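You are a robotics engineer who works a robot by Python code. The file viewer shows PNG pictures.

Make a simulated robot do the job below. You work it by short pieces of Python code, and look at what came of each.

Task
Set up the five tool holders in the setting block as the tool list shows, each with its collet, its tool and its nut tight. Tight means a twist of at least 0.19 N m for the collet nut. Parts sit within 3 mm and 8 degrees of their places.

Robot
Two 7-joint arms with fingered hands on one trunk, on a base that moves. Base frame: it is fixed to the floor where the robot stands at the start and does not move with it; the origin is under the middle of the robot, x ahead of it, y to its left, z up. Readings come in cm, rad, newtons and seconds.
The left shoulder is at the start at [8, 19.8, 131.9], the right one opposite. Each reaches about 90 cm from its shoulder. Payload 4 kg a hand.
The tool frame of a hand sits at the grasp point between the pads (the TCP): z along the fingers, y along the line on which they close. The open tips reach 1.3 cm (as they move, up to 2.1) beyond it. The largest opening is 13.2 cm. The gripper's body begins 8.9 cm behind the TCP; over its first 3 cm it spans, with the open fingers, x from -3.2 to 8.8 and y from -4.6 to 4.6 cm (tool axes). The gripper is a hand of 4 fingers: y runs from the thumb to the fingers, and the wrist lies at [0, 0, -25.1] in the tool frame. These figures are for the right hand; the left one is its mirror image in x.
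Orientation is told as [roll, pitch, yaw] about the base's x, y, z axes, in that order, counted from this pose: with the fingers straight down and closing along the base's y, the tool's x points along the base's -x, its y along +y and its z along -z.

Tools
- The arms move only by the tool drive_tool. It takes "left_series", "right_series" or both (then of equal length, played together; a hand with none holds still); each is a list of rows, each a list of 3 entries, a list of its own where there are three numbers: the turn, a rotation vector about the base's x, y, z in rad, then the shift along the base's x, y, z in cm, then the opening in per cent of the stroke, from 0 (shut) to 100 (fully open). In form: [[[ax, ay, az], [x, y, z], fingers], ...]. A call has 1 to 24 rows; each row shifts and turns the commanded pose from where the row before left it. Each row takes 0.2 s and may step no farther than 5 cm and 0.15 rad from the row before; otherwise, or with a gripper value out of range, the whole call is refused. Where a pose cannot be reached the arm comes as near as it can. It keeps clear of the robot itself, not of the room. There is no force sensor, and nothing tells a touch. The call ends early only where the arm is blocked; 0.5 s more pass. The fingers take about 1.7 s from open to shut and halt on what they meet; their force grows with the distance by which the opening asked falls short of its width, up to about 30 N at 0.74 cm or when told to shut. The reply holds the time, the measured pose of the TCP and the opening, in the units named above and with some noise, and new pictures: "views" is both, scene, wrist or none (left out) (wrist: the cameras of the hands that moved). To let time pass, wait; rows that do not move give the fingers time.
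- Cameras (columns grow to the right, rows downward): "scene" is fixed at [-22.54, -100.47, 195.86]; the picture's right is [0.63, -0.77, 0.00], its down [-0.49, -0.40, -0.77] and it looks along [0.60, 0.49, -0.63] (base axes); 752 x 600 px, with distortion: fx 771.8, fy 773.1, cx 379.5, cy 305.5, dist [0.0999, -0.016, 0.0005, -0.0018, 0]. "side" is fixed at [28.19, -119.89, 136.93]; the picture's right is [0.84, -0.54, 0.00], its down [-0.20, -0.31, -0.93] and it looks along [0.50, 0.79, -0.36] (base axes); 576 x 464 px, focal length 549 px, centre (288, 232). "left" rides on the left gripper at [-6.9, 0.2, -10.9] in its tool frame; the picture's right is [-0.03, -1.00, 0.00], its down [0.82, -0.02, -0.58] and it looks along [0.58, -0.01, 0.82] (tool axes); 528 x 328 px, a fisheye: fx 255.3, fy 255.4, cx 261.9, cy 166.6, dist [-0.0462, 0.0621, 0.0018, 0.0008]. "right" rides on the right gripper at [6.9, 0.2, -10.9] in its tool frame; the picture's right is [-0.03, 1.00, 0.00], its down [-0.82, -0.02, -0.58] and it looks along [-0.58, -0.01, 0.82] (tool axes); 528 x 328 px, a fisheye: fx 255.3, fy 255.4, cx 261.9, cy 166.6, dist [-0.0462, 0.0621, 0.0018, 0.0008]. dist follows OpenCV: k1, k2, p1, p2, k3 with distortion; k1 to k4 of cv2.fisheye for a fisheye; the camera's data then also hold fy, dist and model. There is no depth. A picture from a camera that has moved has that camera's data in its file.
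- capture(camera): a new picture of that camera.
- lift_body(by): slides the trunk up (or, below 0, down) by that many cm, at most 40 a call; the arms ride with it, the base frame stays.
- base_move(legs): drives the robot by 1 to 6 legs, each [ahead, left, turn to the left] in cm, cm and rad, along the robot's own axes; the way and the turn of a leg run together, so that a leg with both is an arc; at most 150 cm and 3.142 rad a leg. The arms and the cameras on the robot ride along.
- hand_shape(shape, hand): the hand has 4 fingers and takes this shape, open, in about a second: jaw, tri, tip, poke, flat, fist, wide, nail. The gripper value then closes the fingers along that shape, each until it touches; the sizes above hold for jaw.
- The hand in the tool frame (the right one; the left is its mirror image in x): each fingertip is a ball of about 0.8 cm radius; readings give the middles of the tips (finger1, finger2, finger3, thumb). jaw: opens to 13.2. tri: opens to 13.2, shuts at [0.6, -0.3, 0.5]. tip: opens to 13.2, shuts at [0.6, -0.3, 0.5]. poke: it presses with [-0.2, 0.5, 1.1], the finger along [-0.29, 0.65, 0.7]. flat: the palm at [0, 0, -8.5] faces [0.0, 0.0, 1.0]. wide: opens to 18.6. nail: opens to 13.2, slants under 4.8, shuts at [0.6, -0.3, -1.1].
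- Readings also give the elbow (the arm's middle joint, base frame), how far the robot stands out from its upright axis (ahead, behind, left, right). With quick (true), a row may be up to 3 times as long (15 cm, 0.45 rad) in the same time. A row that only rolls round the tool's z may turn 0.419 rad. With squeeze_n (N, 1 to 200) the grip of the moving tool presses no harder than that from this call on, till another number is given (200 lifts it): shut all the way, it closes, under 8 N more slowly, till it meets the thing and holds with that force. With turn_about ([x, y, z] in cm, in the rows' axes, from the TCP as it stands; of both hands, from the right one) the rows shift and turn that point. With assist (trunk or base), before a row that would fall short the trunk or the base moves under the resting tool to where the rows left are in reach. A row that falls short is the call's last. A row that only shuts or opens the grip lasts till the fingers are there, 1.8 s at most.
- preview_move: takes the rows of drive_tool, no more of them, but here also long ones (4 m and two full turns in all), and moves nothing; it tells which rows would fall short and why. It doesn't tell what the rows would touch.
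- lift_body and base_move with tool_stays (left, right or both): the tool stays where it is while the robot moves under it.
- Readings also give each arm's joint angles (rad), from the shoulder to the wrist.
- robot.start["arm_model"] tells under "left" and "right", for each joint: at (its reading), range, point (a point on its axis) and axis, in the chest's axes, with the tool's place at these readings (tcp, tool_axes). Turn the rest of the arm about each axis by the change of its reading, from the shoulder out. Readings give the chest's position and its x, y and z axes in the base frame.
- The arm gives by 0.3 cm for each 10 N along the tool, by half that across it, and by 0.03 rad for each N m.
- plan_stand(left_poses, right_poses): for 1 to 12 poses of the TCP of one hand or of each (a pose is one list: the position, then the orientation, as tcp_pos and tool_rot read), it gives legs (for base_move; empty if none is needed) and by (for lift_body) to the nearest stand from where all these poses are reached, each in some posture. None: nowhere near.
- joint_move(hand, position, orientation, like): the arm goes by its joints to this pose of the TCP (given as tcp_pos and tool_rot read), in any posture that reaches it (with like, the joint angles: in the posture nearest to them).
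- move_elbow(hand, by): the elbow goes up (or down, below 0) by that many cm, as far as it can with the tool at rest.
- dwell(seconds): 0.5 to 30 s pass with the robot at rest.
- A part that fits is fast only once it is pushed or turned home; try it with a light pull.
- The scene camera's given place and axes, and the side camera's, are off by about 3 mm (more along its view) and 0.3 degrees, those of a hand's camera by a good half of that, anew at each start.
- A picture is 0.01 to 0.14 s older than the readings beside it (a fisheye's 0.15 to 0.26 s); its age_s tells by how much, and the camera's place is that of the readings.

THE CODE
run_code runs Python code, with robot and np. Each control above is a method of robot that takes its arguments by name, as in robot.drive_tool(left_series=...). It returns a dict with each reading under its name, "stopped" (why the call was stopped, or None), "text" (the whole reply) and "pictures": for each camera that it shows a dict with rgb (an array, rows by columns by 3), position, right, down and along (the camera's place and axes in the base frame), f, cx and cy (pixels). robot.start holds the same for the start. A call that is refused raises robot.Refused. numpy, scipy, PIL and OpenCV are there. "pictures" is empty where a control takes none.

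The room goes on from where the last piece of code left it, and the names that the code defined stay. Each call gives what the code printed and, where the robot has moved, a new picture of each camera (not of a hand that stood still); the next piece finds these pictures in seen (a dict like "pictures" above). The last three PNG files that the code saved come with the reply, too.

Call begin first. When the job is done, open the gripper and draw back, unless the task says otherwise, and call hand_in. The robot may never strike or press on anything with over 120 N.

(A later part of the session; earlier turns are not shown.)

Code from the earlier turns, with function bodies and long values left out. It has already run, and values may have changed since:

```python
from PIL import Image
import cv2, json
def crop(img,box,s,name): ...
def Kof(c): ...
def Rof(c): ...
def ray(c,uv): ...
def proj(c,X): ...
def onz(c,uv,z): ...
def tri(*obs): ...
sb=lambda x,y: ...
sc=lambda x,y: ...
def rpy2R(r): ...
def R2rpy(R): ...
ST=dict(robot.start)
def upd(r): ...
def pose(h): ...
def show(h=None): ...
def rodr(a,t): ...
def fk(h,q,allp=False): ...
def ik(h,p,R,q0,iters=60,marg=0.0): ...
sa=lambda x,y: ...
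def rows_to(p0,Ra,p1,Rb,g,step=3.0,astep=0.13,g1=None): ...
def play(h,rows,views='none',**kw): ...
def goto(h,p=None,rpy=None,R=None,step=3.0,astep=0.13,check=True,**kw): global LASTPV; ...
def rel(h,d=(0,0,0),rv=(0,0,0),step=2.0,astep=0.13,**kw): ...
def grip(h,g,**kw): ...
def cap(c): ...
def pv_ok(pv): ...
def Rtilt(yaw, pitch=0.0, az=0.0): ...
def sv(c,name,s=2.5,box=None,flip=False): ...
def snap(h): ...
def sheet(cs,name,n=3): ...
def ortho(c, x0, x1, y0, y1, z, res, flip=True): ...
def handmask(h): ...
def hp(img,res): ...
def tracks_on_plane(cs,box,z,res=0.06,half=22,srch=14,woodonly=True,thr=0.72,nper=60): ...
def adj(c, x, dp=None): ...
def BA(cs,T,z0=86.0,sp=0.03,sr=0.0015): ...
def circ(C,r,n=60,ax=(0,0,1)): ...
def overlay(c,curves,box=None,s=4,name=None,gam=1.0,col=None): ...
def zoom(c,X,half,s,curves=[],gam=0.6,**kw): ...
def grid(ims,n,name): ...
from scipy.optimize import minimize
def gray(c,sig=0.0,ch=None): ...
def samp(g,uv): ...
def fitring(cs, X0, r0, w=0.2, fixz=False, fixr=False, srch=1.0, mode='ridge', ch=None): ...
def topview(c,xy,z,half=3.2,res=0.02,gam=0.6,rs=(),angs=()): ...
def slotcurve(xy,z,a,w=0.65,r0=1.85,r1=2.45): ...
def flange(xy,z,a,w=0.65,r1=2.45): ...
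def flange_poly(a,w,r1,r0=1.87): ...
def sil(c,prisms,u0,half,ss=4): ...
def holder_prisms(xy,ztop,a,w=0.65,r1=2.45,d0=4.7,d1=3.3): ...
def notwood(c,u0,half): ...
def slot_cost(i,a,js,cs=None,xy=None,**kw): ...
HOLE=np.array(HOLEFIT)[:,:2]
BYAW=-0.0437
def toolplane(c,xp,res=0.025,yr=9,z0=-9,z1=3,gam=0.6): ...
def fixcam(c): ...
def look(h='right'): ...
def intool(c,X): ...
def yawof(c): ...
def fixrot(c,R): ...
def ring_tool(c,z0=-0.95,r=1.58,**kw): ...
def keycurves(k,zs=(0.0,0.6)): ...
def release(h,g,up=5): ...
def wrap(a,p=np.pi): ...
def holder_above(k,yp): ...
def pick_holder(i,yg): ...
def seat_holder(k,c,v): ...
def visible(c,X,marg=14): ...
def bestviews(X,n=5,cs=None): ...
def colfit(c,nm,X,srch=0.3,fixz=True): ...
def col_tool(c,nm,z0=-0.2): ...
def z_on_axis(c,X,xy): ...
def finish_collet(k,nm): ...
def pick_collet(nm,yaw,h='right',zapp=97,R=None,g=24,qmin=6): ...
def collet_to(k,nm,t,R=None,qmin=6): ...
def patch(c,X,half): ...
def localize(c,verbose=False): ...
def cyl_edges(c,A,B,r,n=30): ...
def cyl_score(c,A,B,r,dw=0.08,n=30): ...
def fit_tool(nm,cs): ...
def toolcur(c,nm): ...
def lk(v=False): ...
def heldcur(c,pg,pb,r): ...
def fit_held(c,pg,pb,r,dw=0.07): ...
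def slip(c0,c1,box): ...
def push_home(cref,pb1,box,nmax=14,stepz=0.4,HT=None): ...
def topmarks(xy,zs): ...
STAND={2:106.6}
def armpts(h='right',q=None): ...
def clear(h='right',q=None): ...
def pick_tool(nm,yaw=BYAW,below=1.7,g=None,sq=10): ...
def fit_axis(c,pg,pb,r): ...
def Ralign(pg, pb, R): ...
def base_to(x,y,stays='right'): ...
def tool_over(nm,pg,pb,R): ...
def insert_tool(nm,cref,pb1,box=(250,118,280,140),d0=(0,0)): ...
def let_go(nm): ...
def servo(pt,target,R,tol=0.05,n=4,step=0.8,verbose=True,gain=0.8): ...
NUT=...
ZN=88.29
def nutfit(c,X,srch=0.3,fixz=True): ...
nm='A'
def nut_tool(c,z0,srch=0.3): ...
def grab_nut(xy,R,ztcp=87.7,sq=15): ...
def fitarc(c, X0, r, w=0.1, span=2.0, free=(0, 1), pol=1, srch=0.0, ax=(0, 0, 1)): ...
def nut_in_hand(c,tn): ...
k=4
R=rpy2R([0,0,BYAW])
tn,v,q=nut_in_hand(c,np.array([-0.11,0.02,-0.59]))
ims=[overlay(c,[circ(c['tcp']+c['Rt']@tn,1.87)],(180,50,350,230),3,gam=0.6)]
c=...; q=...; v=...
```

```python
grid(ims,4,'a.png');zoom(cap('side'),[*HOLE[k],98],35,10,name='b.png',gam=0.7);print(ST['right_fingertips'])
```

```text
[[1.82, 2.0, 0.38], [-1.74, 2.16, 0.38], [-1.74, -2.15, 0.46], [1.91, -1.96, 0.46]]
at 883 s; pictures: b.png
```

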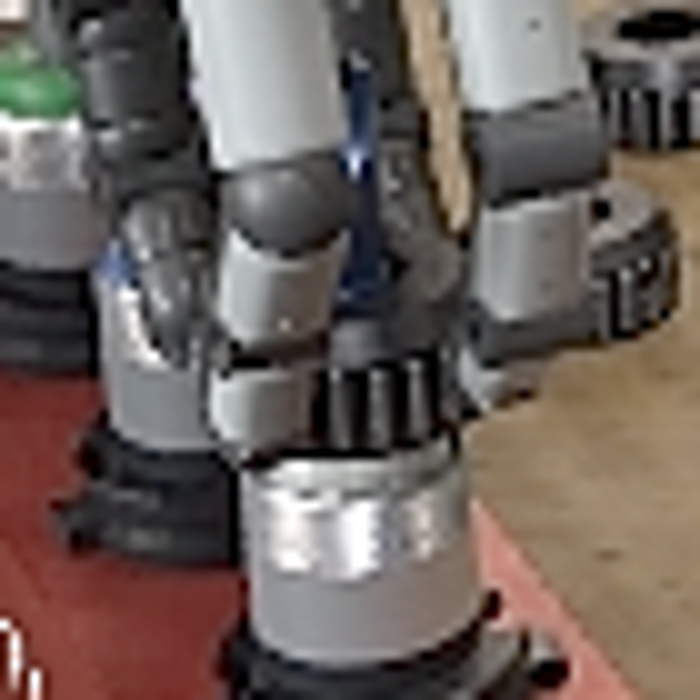

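View /workdir/runs/start0/a.png

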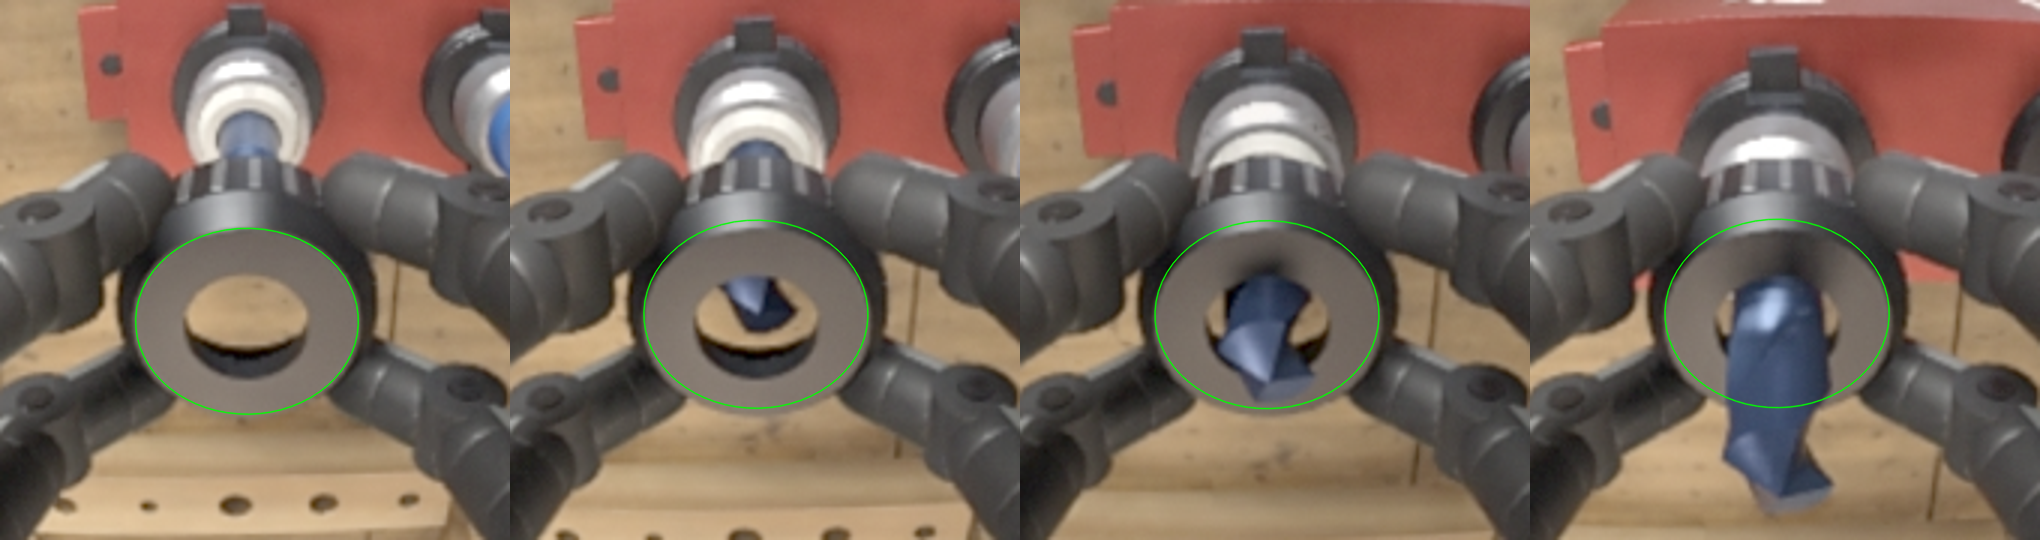

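```python
def knurl(c,tn,dz=1.35,span=0.45):
    # brightness round the knurled side facing the camera, in the tool frame
    t=np.linspace(-span,span,91);g=gray(c,0.3);out=0
    for d in (dz-0.4,dz-0.2,dz,dz+0.2,dz+0.4):
        Pt=np.c_[tn[0]+2.2*np.cos(t),tn[1]+2.2*np.sin(t),np.full(len(t),tn[2]+d)];out=out+samp(g,proj(c,c['tcp']+Pt@c['Rt'].T))
    return t,out/5
c=lk();cref=c;z=(c['tcp']+c['Rt']@tn)[2];zc=z
for n in range(9):
    dz=0.5 if n==0 else 0.25
    rel('right',[0,0,-dz],step=0.2);zc-=dz;c=lk();X=c['tcp']+c['Rt']@tn
    print(X,'lag',round(X[2]-zc,2),slip(cref,c,(222,130,302,175)),c['nloc'])
    if X[2]-zc>0.2: break
a=overlay(c,[circ(X,1.87)],(180,50,350,230),4,gam=0.6);b=zoom(cap('side'),[*HOLE[k],97],36,10,gam=0.7);Image.fromarray(np.hstack([a,b])).save('a.png')
```

```text
[ 52.88 -43.16  99.  ] lag -0.04 (0, 6, 0.82) 12
[ 52.94 -43.15  98.77] lag -0.02 (1, 8, 0.76) 14
[ 52.95 -43.2   98.58] lag 0.05 (1, 10, 0.72) 12
[ 52.91 -43.18  98.23] lag -0.06 (1, 16, 0.67) 11
[ 52.93 -43.19  98.2 ] lag 0.16 (0, 17, 0.66) 11
[ 52.92 -43.2   98.19] lag 0.4 (0, 17, 0.66) 12
at 892 s; pictures: scene, right, side, a.png
```

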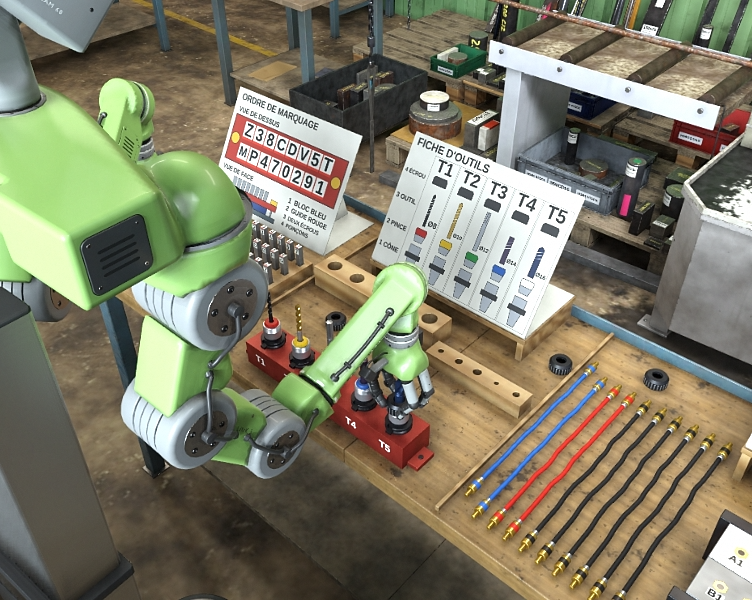

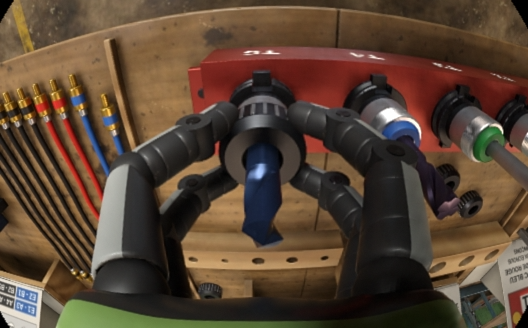

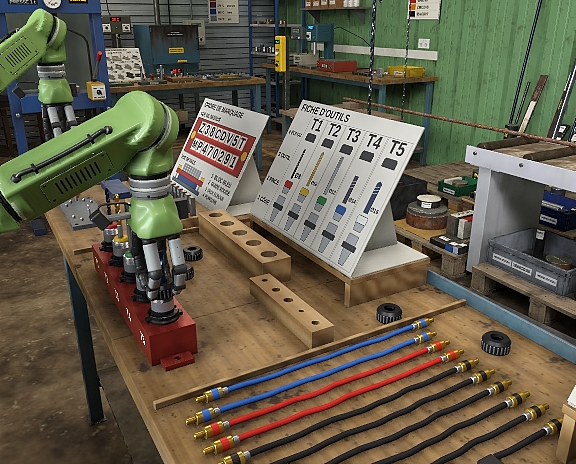

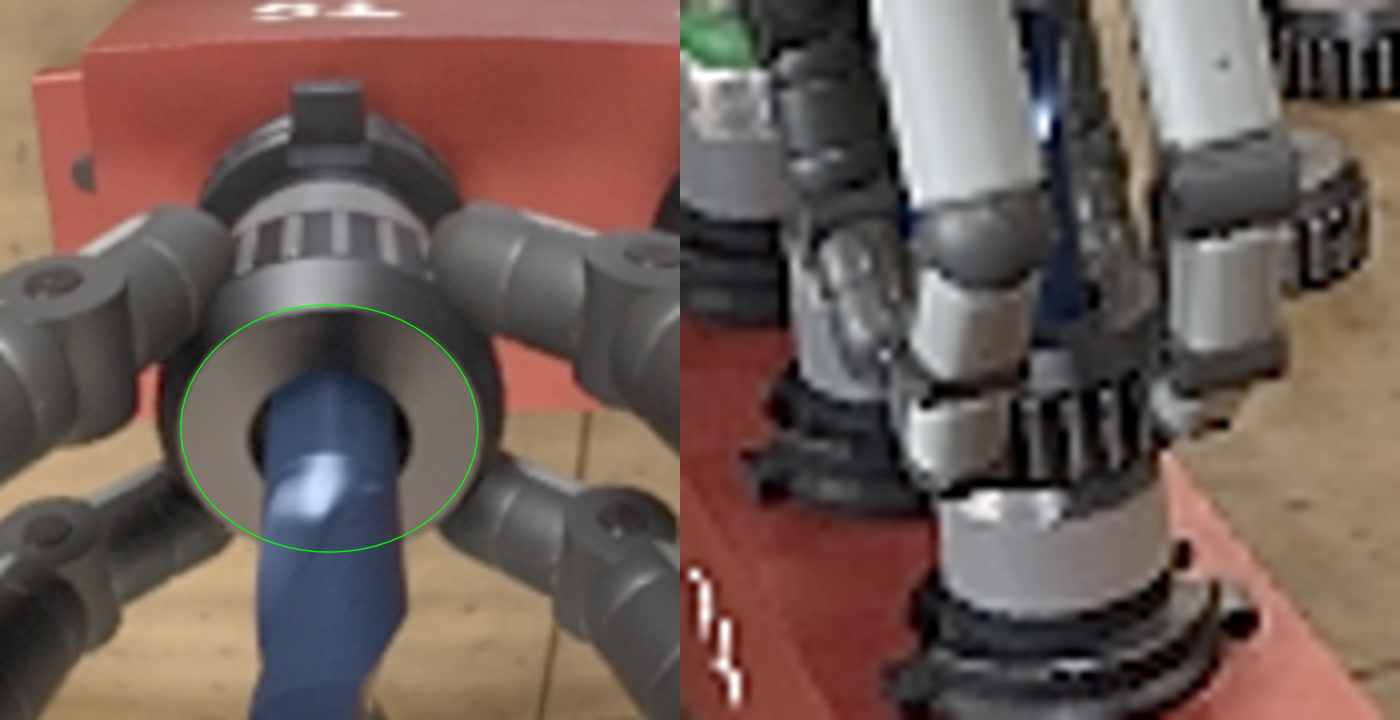

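```python
def phase(c,tn,per=np.radians(15)):
    t,b=knurl(c,tn);b=b-np.polyval(np.polyfit(t,b,2),t);z=np.sum(b*np.hanning(len(t))*np.exp(-2j*np.pi*t/per));return -np.angle(z)/2/np.pi*np.degrees(per),abs(z)/len(t)*4
t_,b_=knurl(c,tn);print([(round(np.degrees(p),1),round(phase(c,tn,p)[1],1)) for p in np.radians([12,12.86,13.85,15,16.4,18])])
def turn(a,dz,tn,astep=0.12):
    off=pose('right')[1]@[tn[0],tn[1],0]
    return rel('right',[0,0,dz],rv=[0,0,a],astep=astep,turn_about=off.tolist())
rel('right',[0,0,0.2])
c=lk();yc=yawof(c);zc=98.0;ims=[]
print(c['tcp']+c['Rt']@tn,phase(c,tn))
for n in range(4):
    turn(-0.55,0,tn);yc-=0.55;c=lk();X=c['tcp']+c['Rt']@tn
    print(X,'yaw lag',round(wrap(yawof(c)-yc,2*np.pi)*1000),'phase',np.round(phase(c,tn),1),c['nloc'],ST['right_joint angles'][6]);ims.append(overlay(c,[circ(X,1.87)],(190,60,340,210),3,gam=0.6))
grid(ims,4,'d.png')
```

```text
[(np.float64(12.0), np.float64(12.9)), (np.float64(12.9), np.float64(19.3)), (np.float64(13.8), np.float64(24.9)), (np.float64(15.0), np.float64(28.4)), (np.float64(16.4), np.float64(28.9)), (np.float64(18.0), np.float64(26.1))]
[ 52.92 -43.2   98.2 ] (np.float64(4.931646709746278), np.float64(26.627806567281564))
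[ 52.94 -43.19  98.2 ] yaw lag -4 phase [ 4.3 23.6] 26 1.021
[ 52.97 -43.18  98.16] yaw lag 0 phase [ 4.  12.9] 40 1.504
[ 52.93 -43.16  98.2 ] yaw lag -2 phase [ 3.7 14.9] 32 1.976
[ 52.96 -43.2   98.18] yaw lag 1 phase [ 3.8 16.9] 21 2.454
at 902 s; pictures: scene, right, side, d.png
```

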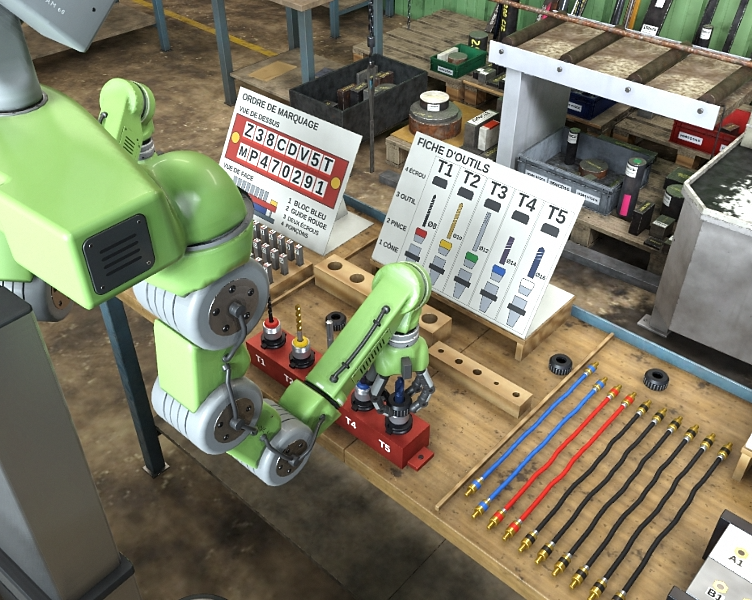

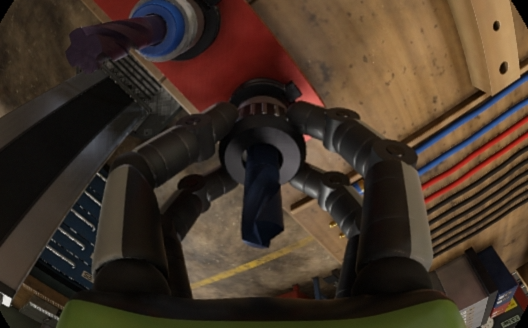

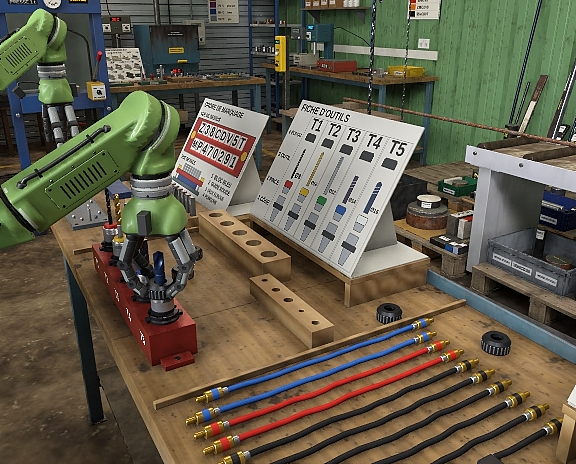

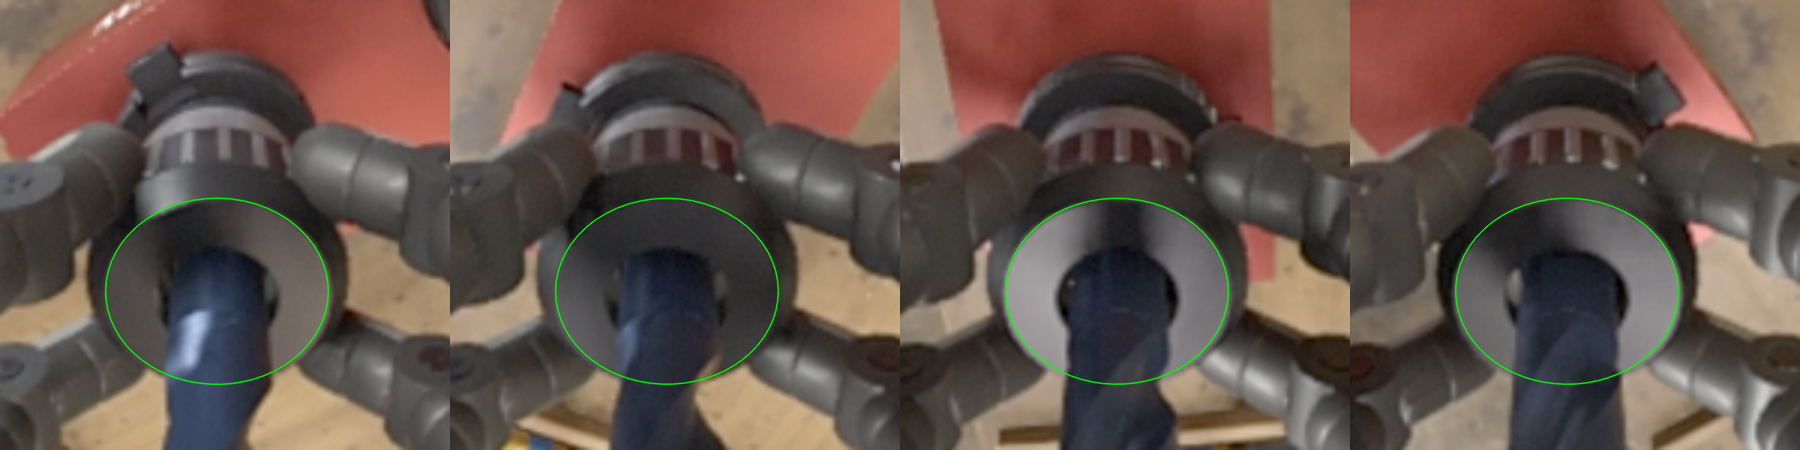

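```python
def setyaw(yaw_target,yaw_now,astep=0.3):
    d=yaw_target-yaw_now
    if abs(d)>1e-6: rel('right',rv=[0,0,d],astep=astep if astep<=0.15 else 0.14)
def regrip(k,yaw0,yaw1,ztop,sq=15,g=34,tnx=(-0.09,0.0,-0.59),press=0.15):
    grip('right',g);upd(robot.dwell(seconds=0.5))
    setyaw(yaw1,yaw0)
    tn=np.array(tnx);R=rpy2R([0,0,yaw1])
    c=servo(tn,np.r_[HOLE[k],ztop],R,tol=0.07,n=3,verbose=False)
    grip('right',0,squeeze_n=sq)
    c=lk();X=c['tcp']+c['Rt']@tn;print('regrip',X,ST['right_grip_width'],ST['right_fingertips'],'q7',ST['right_joint angles'][6],clear(),ST['right_elbow'])
    return c,tn
def stroke(k,c,tn,yaw0,yaw1,da=0.55,pitch=0.0,press=0.15,stop_slip=4.0):
    yc=yaw0;ph0=phase(c,tn)[0];ims=[overlay(c,[circ(c['tcp']+c['Rt']@tn,1.87)],(200,70,330,200),2.5,gam=0.55)];y_meas0=yawof(c);log=[]
    if press: rel('right',[0,0,-press])
    n=int(np.ceil((yaw0-yaw1)/da-1e-6));a=(yaw1-yaw0)/n
    for i_ in range(n):
        turn(a,a*pitch/2/np.pi,tn);yc+=a;c=lk();X=c['tcp']+c['Rt']@tn;ph,amp=phase(c,tn)
        lag=wrap(yawof(c)-y_meas0-(yc-yaw0),2*np.pi)*1000;dph=wrap(ph-ph0,15)
        print(f'yaw {yc:.2f}',X,f'lag {lag:.0f} dph {dph:.1f} amp {amp:.0f} n',c['nloc'],'w',ST['right_grip_width']);ims.append(overlay(c,[circ(X,1.87)],(200,70,330,200),2.5,gam=0.55))
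        log.append((yc,X[2],lag,dph))
        if ST.get('stopped') or abs(dph)>stop_slip or lag>25: break
    grid(ims,6,'d.png');return c,yc,log
c,tn=regrip(k,yc,2.7,98.19)
c,yc,log=stroke(k,c,tn,2.7,-2.2)
```

```text
regrip [ 52.91 -43.22  98.08] 2.87 [[1.72, 2.18, 0.38], [-1.79, 2.19, 0.51], [-1.79, -2.3, 0.42], [1.89, -1.91, 0.43]] q7 -2.019 [np.float64(27.0), np.float64(18.5), np.float64(13.6)] [22.6, -41.9, 118.75]
yaw 2.16 [ 52.95 -43.19  98.03] lag 6 dph 0.5 amp 18 n 66 w 2.87
yaw 1.61 [ 52.94 -43.25  98.09] lag 9 dph 0.7 amp 20 n 36 w 2.88
yaw 1.07 [ 52.91 -43.21  98.03] lag 7 dph 0.4 amp 31 n 36 w 2.88
yaw 0.52 [ 52.9  -43.16  98.03] lag 4 dph 0.0 amp 30 n 25 w 2.87
yaw -0.02 [ 52.95 -43.15  97.98] lag 8 dph -0.3 amp 27 n 11 w 2.88
yaw -0.57 [ 52.97 -43.15  97.98] lag 2 dph -1.4 amp 23 n 22 w 2.89
yaw -1.11 [ 52.98 -43.14  97.96] lag 6 dph -1.6 amp 13 n 37 w 2.89
yaw -1.66 [ 53.   -43.17  97.99] lag 9 dph -2.1 amp 12 n 33 w 2.86
yaw -2.20 [ 53.01 -43.21  97.93] lag 0 dph -2.0 amp 15 n 20 w 2.85
at 934 s; pictures: scene, side, d.png
```

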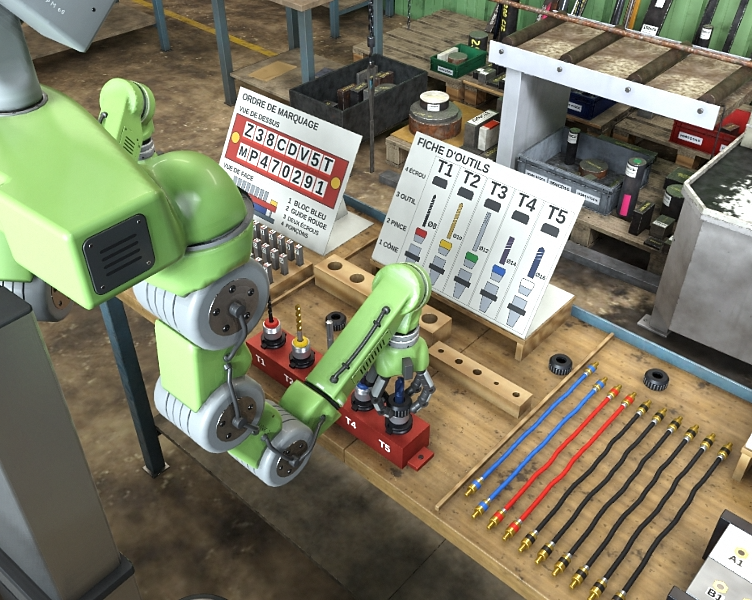

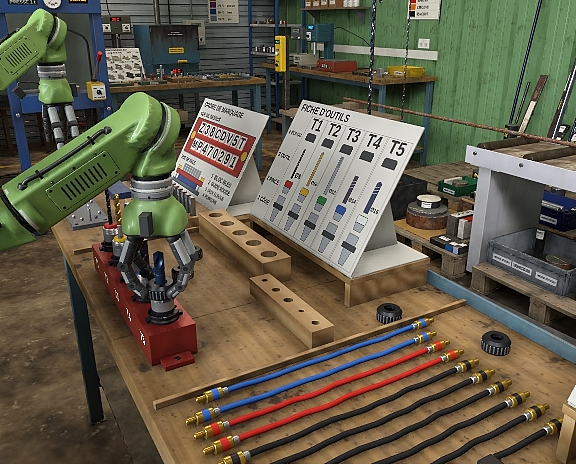

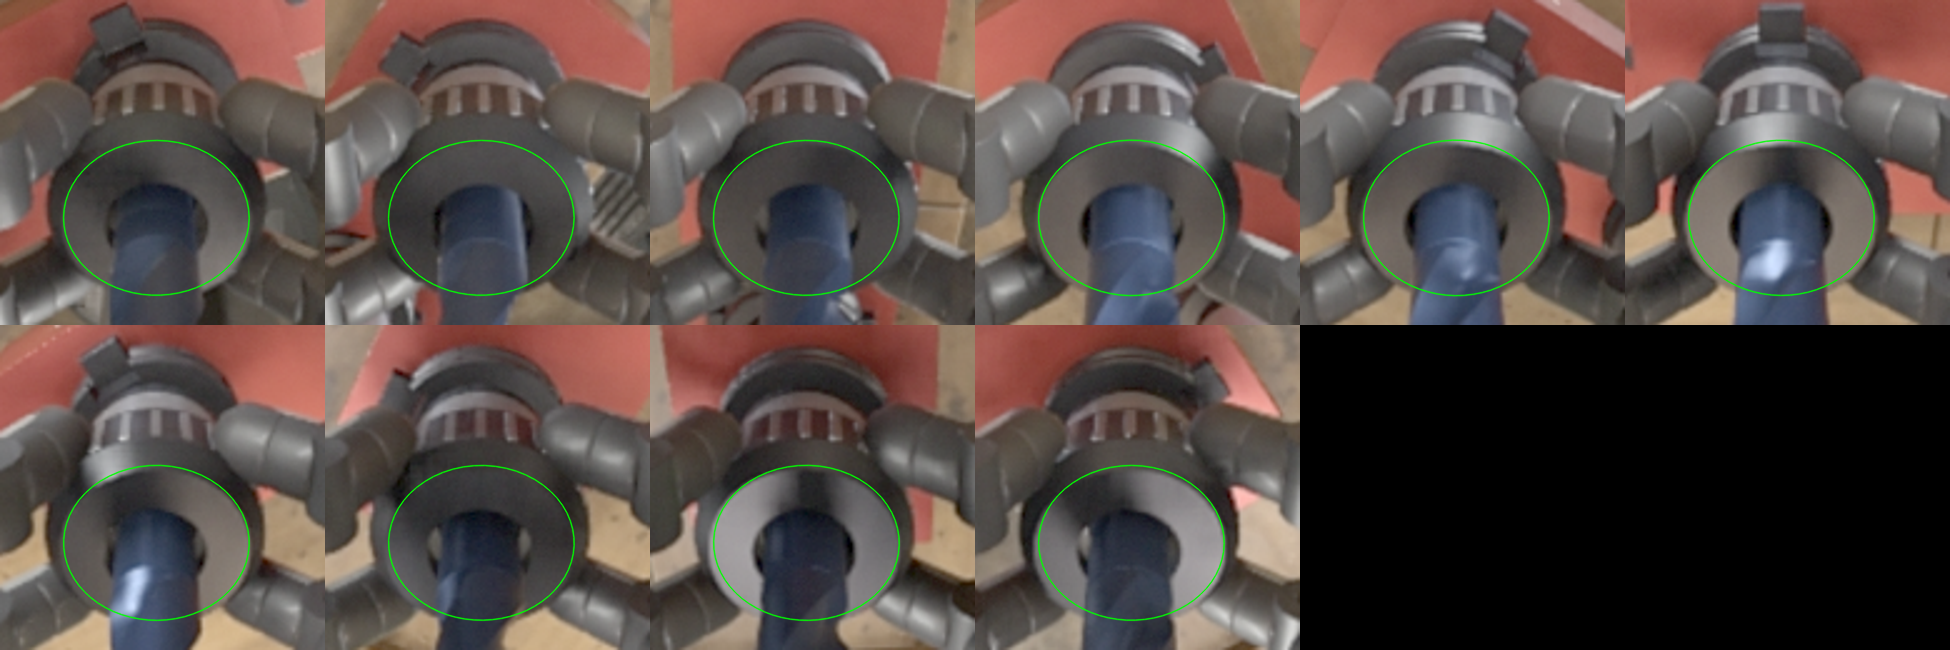

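```python
ztop=log[-1][1]
c,tn=regrip(k,yc,2.7,ztop)
c,yc,log=stroke(k,c,tn,2.7,-2.2,da=0.39,pitch=0.15,press=0.1)
zoom(cap('side'),[*HOLE[k],96],30,12,name='b.png',gam=0.7);
```

```text
regrip [ 52.96 -43.19  97.88] 2.65 [[1.8, 2.11, 0.52], [-1.83, 2.23, 0.5], [-1.73, -2.1, 0.52], [1.93, -1.89, 0.45]] q7 -2.03 [np.float64(26.8), np.float64(18.3), np.float64(13.4)] [22.46, -41.75, 118.45]
yaw 2.32 [ 52.97 -43.18  97.85] lag 2 dph -0.3 amp 16 n 76 w 2.62
yaw 1.95 [ 52.95 -43.21  97.9 ] lag -1 dph -0.6 amp 18 n 59 w 2.55
yaw 1.57 [ 52.92 -43.24  97.91] lag -3 dph -0.6 amp 20 n 36 w 2.55
yaw 1.19 [ 52.91 -43.23  97.86] lag -6 dph -1.0 amp 30 n 37 w 2.59
yaw 0.82 [ 52.89 -43.2   97.84] lag -1 dph -1.3 amp 31 n 35 w 2.6
yaw 0.44 [ 52.89 -43.17  97.87] lag -5 dph -1.6 amp 32 n 18 w 2.6
yaw 0.06 [ 52.89 -43.14  97.83] lag -4 dph -2.0 amp 28 n 13 w 2.6
yaw -0.32 [ 52.97 -43.12  97.84] lag -6 dph -1.9 amp 24 n 11 w 2.58
yaw -0.69 [ 52.92 -43.16  97.8 ] lag -7 dph -2.2 amp 20 n 27 w 2.57
yaw -1.07 [ 52.96 -43.13  97.78] lag 0 dph -2.5 amp 12 n 40 w 2.59
yaw -1.45 [ 52.92 -43.14  97.82] lag -1 dph -2.5 amp 13 n 38 w 2.63
yaw -1.82 [ 52.97 -43.15  97.82] lag -6 dph -3.0 amp 14 n 29 w 2.58
yaw -2.20 [ 53.   -43.17  97.8 ] lag -5 dph -2.8 amp 14 n 19 w 2.6
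at 973 s; pictures: scene, side, d.png, b.png
```

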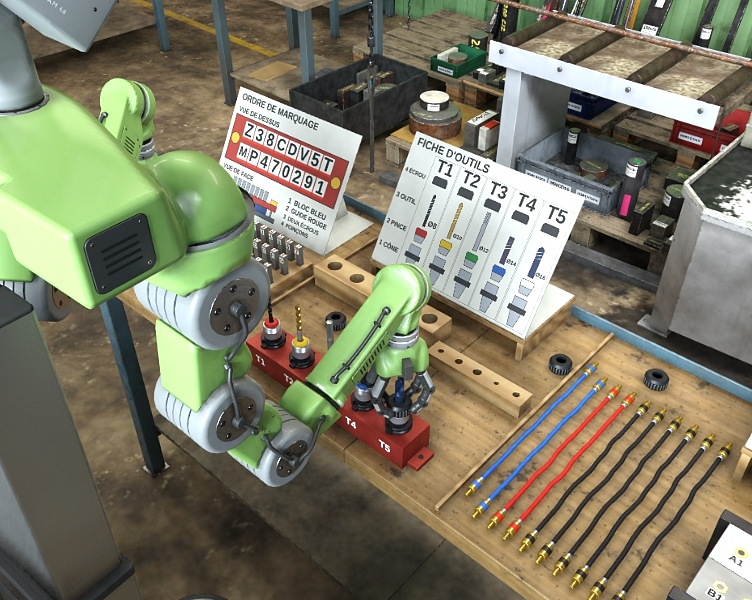

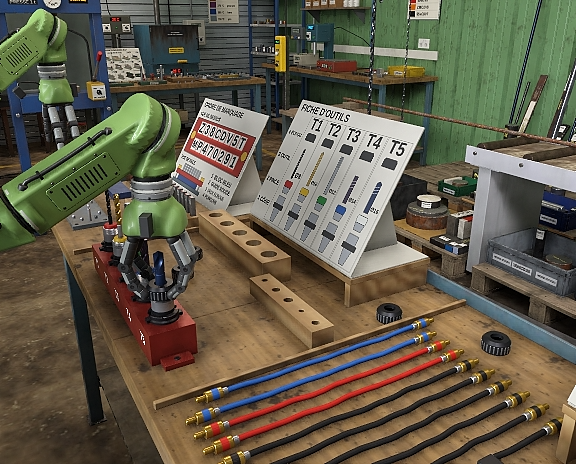

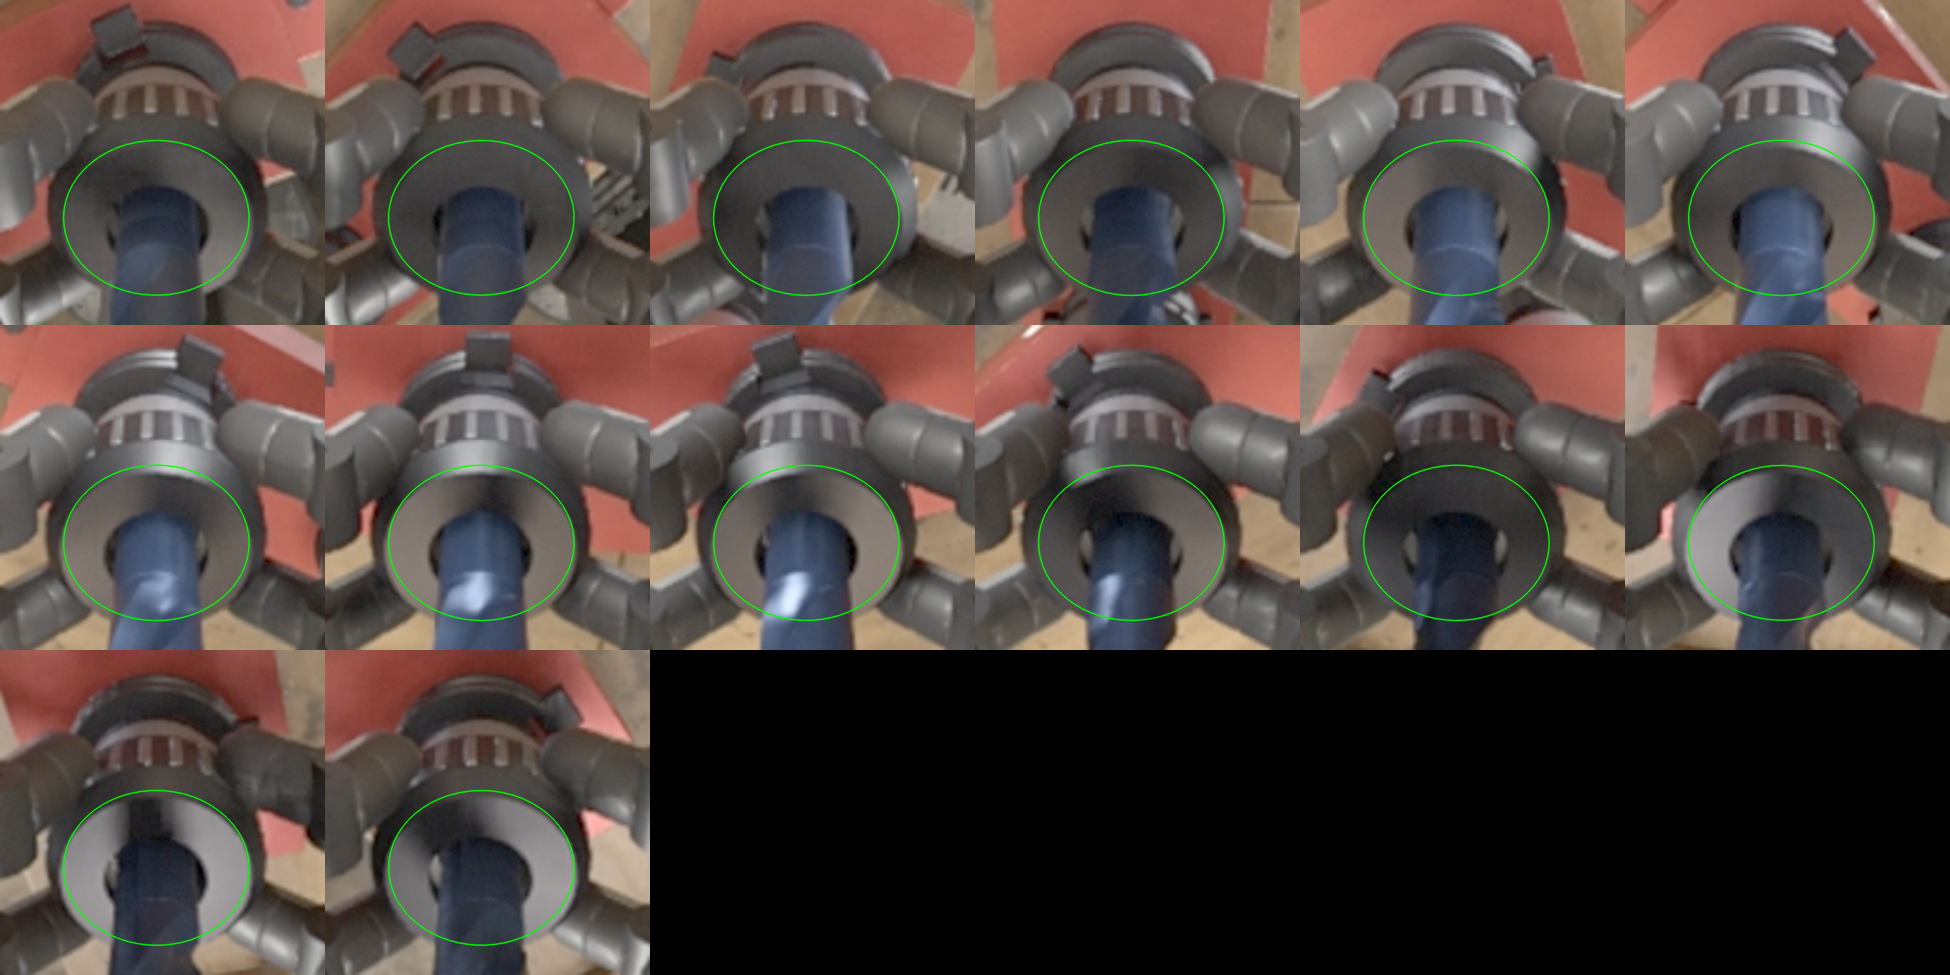

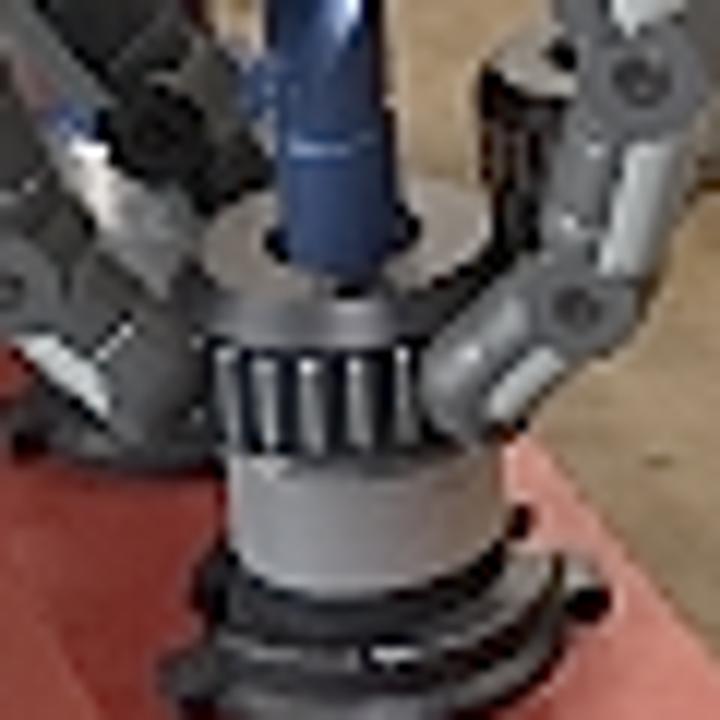

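```python
def nut_z(c,k,z0,r=1.87,w=0.07):
    f=c.setdefault('_f',cv2.GaussianBlur(c['rgb'].astype(np.float32),(0,0),0.5));f=np.sqrt(f+5)
    d=c['position'][:2]-HOLE[k];a0=np.arctan2(d[1],d[0]);t=np.linspace(0.7,2.55,30);t=a0+np.r_[t,-t];U=np.c_[np.cos(t),np.sin(t),0*t]
    zs=z0+np.arange(-0.5,0.51,0.02);sc_=[]
    for z in zs:
        C=np.r_[HOLE[k],z];u0,u1=proj(c,C+U*(r-w)),proj(c,C+U*(r+w));dd=np.stack([samp(f[...,j],u0)-samp(f[...,j],u1) for j in range(3)],1);sc_.append(np.mean(np.linalg.norm(dd,axis=1)**0.7))
    return zs[int(np.argmax(sc_))],max(sc_)
print(nut_z(c,k,97.8))
def side_band(k,n=3):
    sd=cap('side');g=np.mean([gray(cap('side')) for _ in range(1)],0);d=sd['position'][:2]-HOLE[k];a0=np.arctan2(d[1],d[0]);t=a0+np.linspace(-0.5,0.5,11)
    zs=np.arange(92,99,0.1);return zs,np.array([samp(g,proj(sd,np.c_[HOLE[k][0]+1.78*np.cos(t),HOLE[k][1]+1.78*np.sin(t),0*t+z])).mean() for z in zs])
c,tn=regrip(k,yc,2.7,97.87)
print(nut_z(c,k,97.8))
c,yc,log=stroke(k,c,tn,2.7,-2.2,da=0.39,pitch=0.15,press=0.05)
print(nut_z(c,k,97.8))
zoom(cap('side'),[*HOLE[k],96],30,12,name='b.png',gam=0.7);
```

```text
(np.float64(98.03999999999999), np.float32(2.9339736))
regrip [ 53.   -43.17  97.82] 2.71 [[1.85, 2.02, 0.52], [-1.76, 2.26, 0.5], [-1.84, -2.22, 0.56], [1.93, -1.91, 0.52]] q7 -2.016 [np.float64(26.8), np.float64(18.3), np.float64(13.4)] [22.54, -41.99, 118.54]
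(np.float64(98.12), np.float32(2.0745008))
yaw 2.32 [ 52.98 -43.2   97.8 ] lag 5 dph -0.3 amp 15 n 73 w 2.72
yaw 1.95 [ 52.98 -43.24  97.87] lag 7 dph 0.2 amp 18 n 56 w 2.65
yaw 1.57 [ 52.95 -43.28  97.84] lag 6 dph 0.2 amp 20 n 37 w 2.65
yaw 1.19 [ 52.89 -43.27  97.82] lag 10 dph -0.3 amp 27 n 37 w 2.63
yaw 0.82 [ 52.91 -43.25  97.81] lag 4 dph -0.1 amp 28 n 31 w 2.61
yaw 0.44 [ 52.89 -43.21  97.78] lag 3 dph -0.5 amp 31 n 21 w 2.59
yaw 0.06 [ 52.87 -43.19  97.77] lag 6 dph -0.8 amp 23 n 12 w 2.59
yaw -0.32 [ 52.95 -43.18  97.74] lag 5 dph -1.1 amp 24 n 11 w 2.59
yaw -0.69 [ 52.97 -43.16  97.74] lag 6 dph -1.3 amp 15 n 24 w 2.66
yaw -1.07 [ 52.96 -43.11  97.7 ] lag 3 dph -1.9 amp 13 n 35 w 2.67
yaw -1.45 [ 52.95 -43.1   97.77] lag 9 dph -2.0 amp 13 n 38 w 2.66
yaw -1.82 [ 53.   -43.1   97.75] lag 9 dph -1.6 amp 15 n 29 w 2.65
yaw -2.20 [ 53.01 -43.13  97.72] lag 2 dph -1.6 amp 14 n 19 w 2.7
(np.float64(97.96), np.float32(2.2057421))
at 1011 s; pictures: scene, side, d.png, b.png
```

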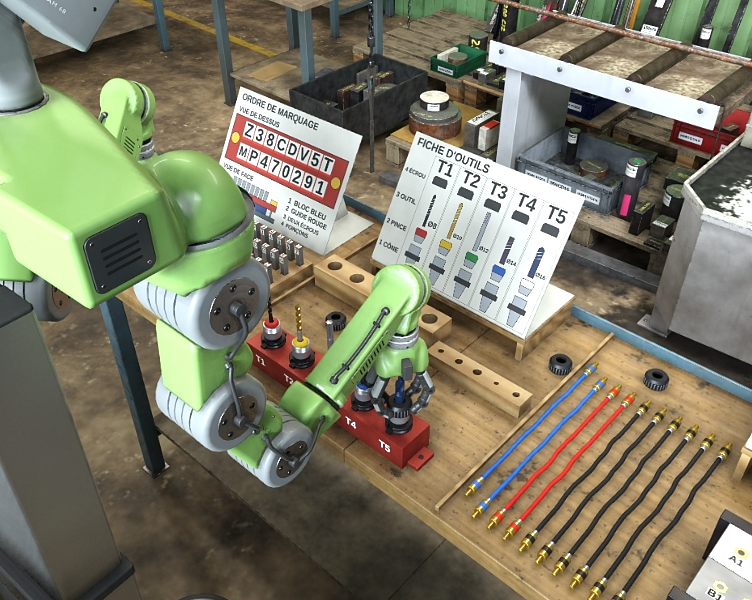

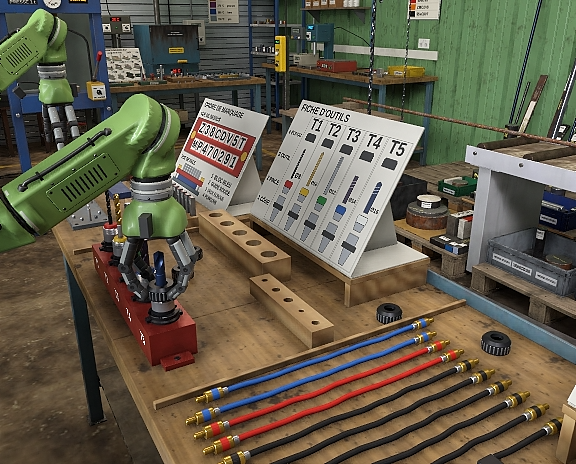

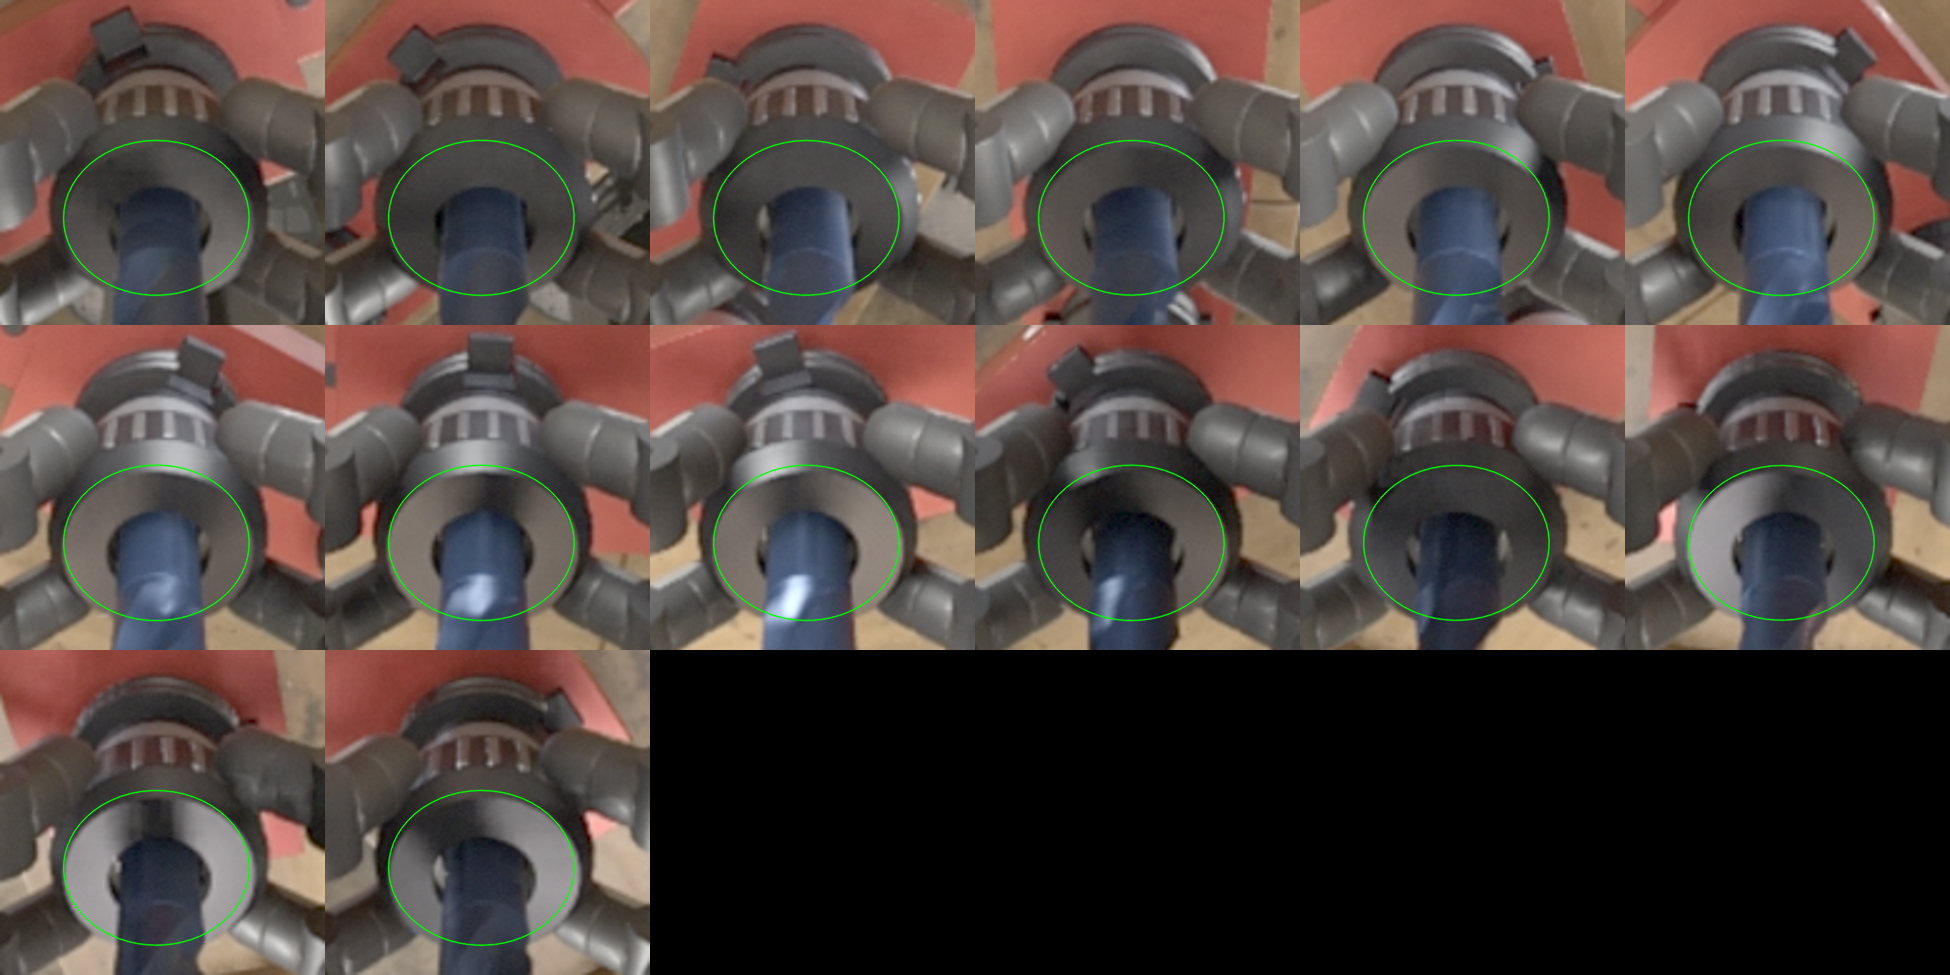

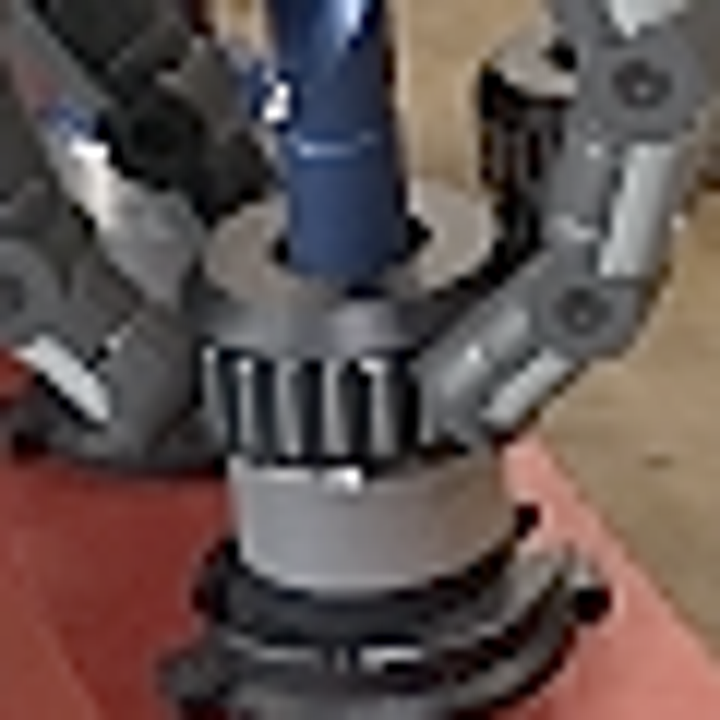

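```python
def stroke(k,c,tn,yaw0,yaw1,da=0.39,pitch=0.15,press=0.05,stop_slip=2.5,verbose=False):
    yc=yaw0;ph0=phase(c,tn)[0];ims=[overlay(c,[],(200,70,330,200),2.0,gam=0.55)];y_meas0=yawof(c);log=[];stalled=False
    if press: rel('right',[0,0,-press])
    n=int(np.ceil((yaw0-yaw1)/da-1e-6));a=(yaw1-yaw0)/n
    for i_ in range(n):
        turn(a,a*pitch/2/np.pi,tn);yc+=a;c=lk();X=c['tcp']+c['Rt']@tn;ph,amp=phase(c,tn)
        lag=wrap(yawof(c)-y_meas0-(yc-yaw0),2*np.pi)*1000;dph=wrap(ph-ph0,15);ph0=ph
        if verbose: print(f'yaw {yc:.2f}',X,f'lag {lag:.0f} dph {dph:.1f} amp {amp:.0f} n',c['nloc'],'w',ST['right_grip_width'])
        ims.append(overlay(c,[],(200,70,330,200),2.0,gam=0.55));log.append((yc,X[2],lag,dph,amp))
        if ST.get('stopped') or abs(dph)>stop_slip or lag>22: stalled=True;break
    L=np.array(log);print('yaw end %.2f'%yc,'z',L[[0,-1],1],'lag',L[:,2].round().astype(int).tolist(),'dph',L[:,3].round(1).tolist(),'nutz %.2f'%nut_z(c,k,L[-1,1]+0.1)[0],'STALL' if stalled else '')
    grid(ims,7,'d.png');return c,yc,stalled
zt_=97.9
for it in range(3):
    c,tn=regrip(k,yc,2.7,zt_)
    c,yc,stalled=stroke(k,c,tn,2.7,-2.2);zt_-=0.117
    if stalled: break
zoom(cap('side'),[*HOLE[k],96],30,12,name='b.png',gam=0.7);
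```

```text
regrip [ 52.99 -43.24  97.87] 2.68 [[1.67, 2.05, 0.56], [-1.87, 2.25, 0.42], [-1.76, -2.23, 0.46], [1.97, -2.07, 0.49]] q7 -2.032 [np.float64(26.7), np.float64(18.2), np.float64(13.4)] [22.76, -42.02, 117.82]
yaw end -2.20 z [97.84 97.78] lag [0, 1, 6, 2, 5, 3, 4, 5, -3, 0, -2, 0, -1] dph [-0.6, -0.4, 0.4, 0.1, -0.0, -0.4, -0.5, -0.2, 0.2, -0.3, -0.6, -0.1, 0.0] nutz 97.62 
regrip [ 52.98 -43.21  97.75] 2.82 [[1.83, 2.11, 0.51], [-1.76, 2.16, 0.54], [-1.82, -2.17, 0.47], [1.87, -2.14, 0.44]] q7 -2.016 [np.float64(26.7), np.float64(18.2), np.float64(13.3)] [22.31, -42.01, 118.3]
yaw end -1.07 z [97.71 97.67] lag [4, -1, 7, 6, 4, 4, -2, 2, 8, 26] dph [-0.5, -0.3, 0.9, 0.0, -0.1, -0.5, 0.1, -0.8, -0.7, -2.1] nutz 97.73 STALL
at 1082 s; pictures: scene, right, side, d.png, b.png
```

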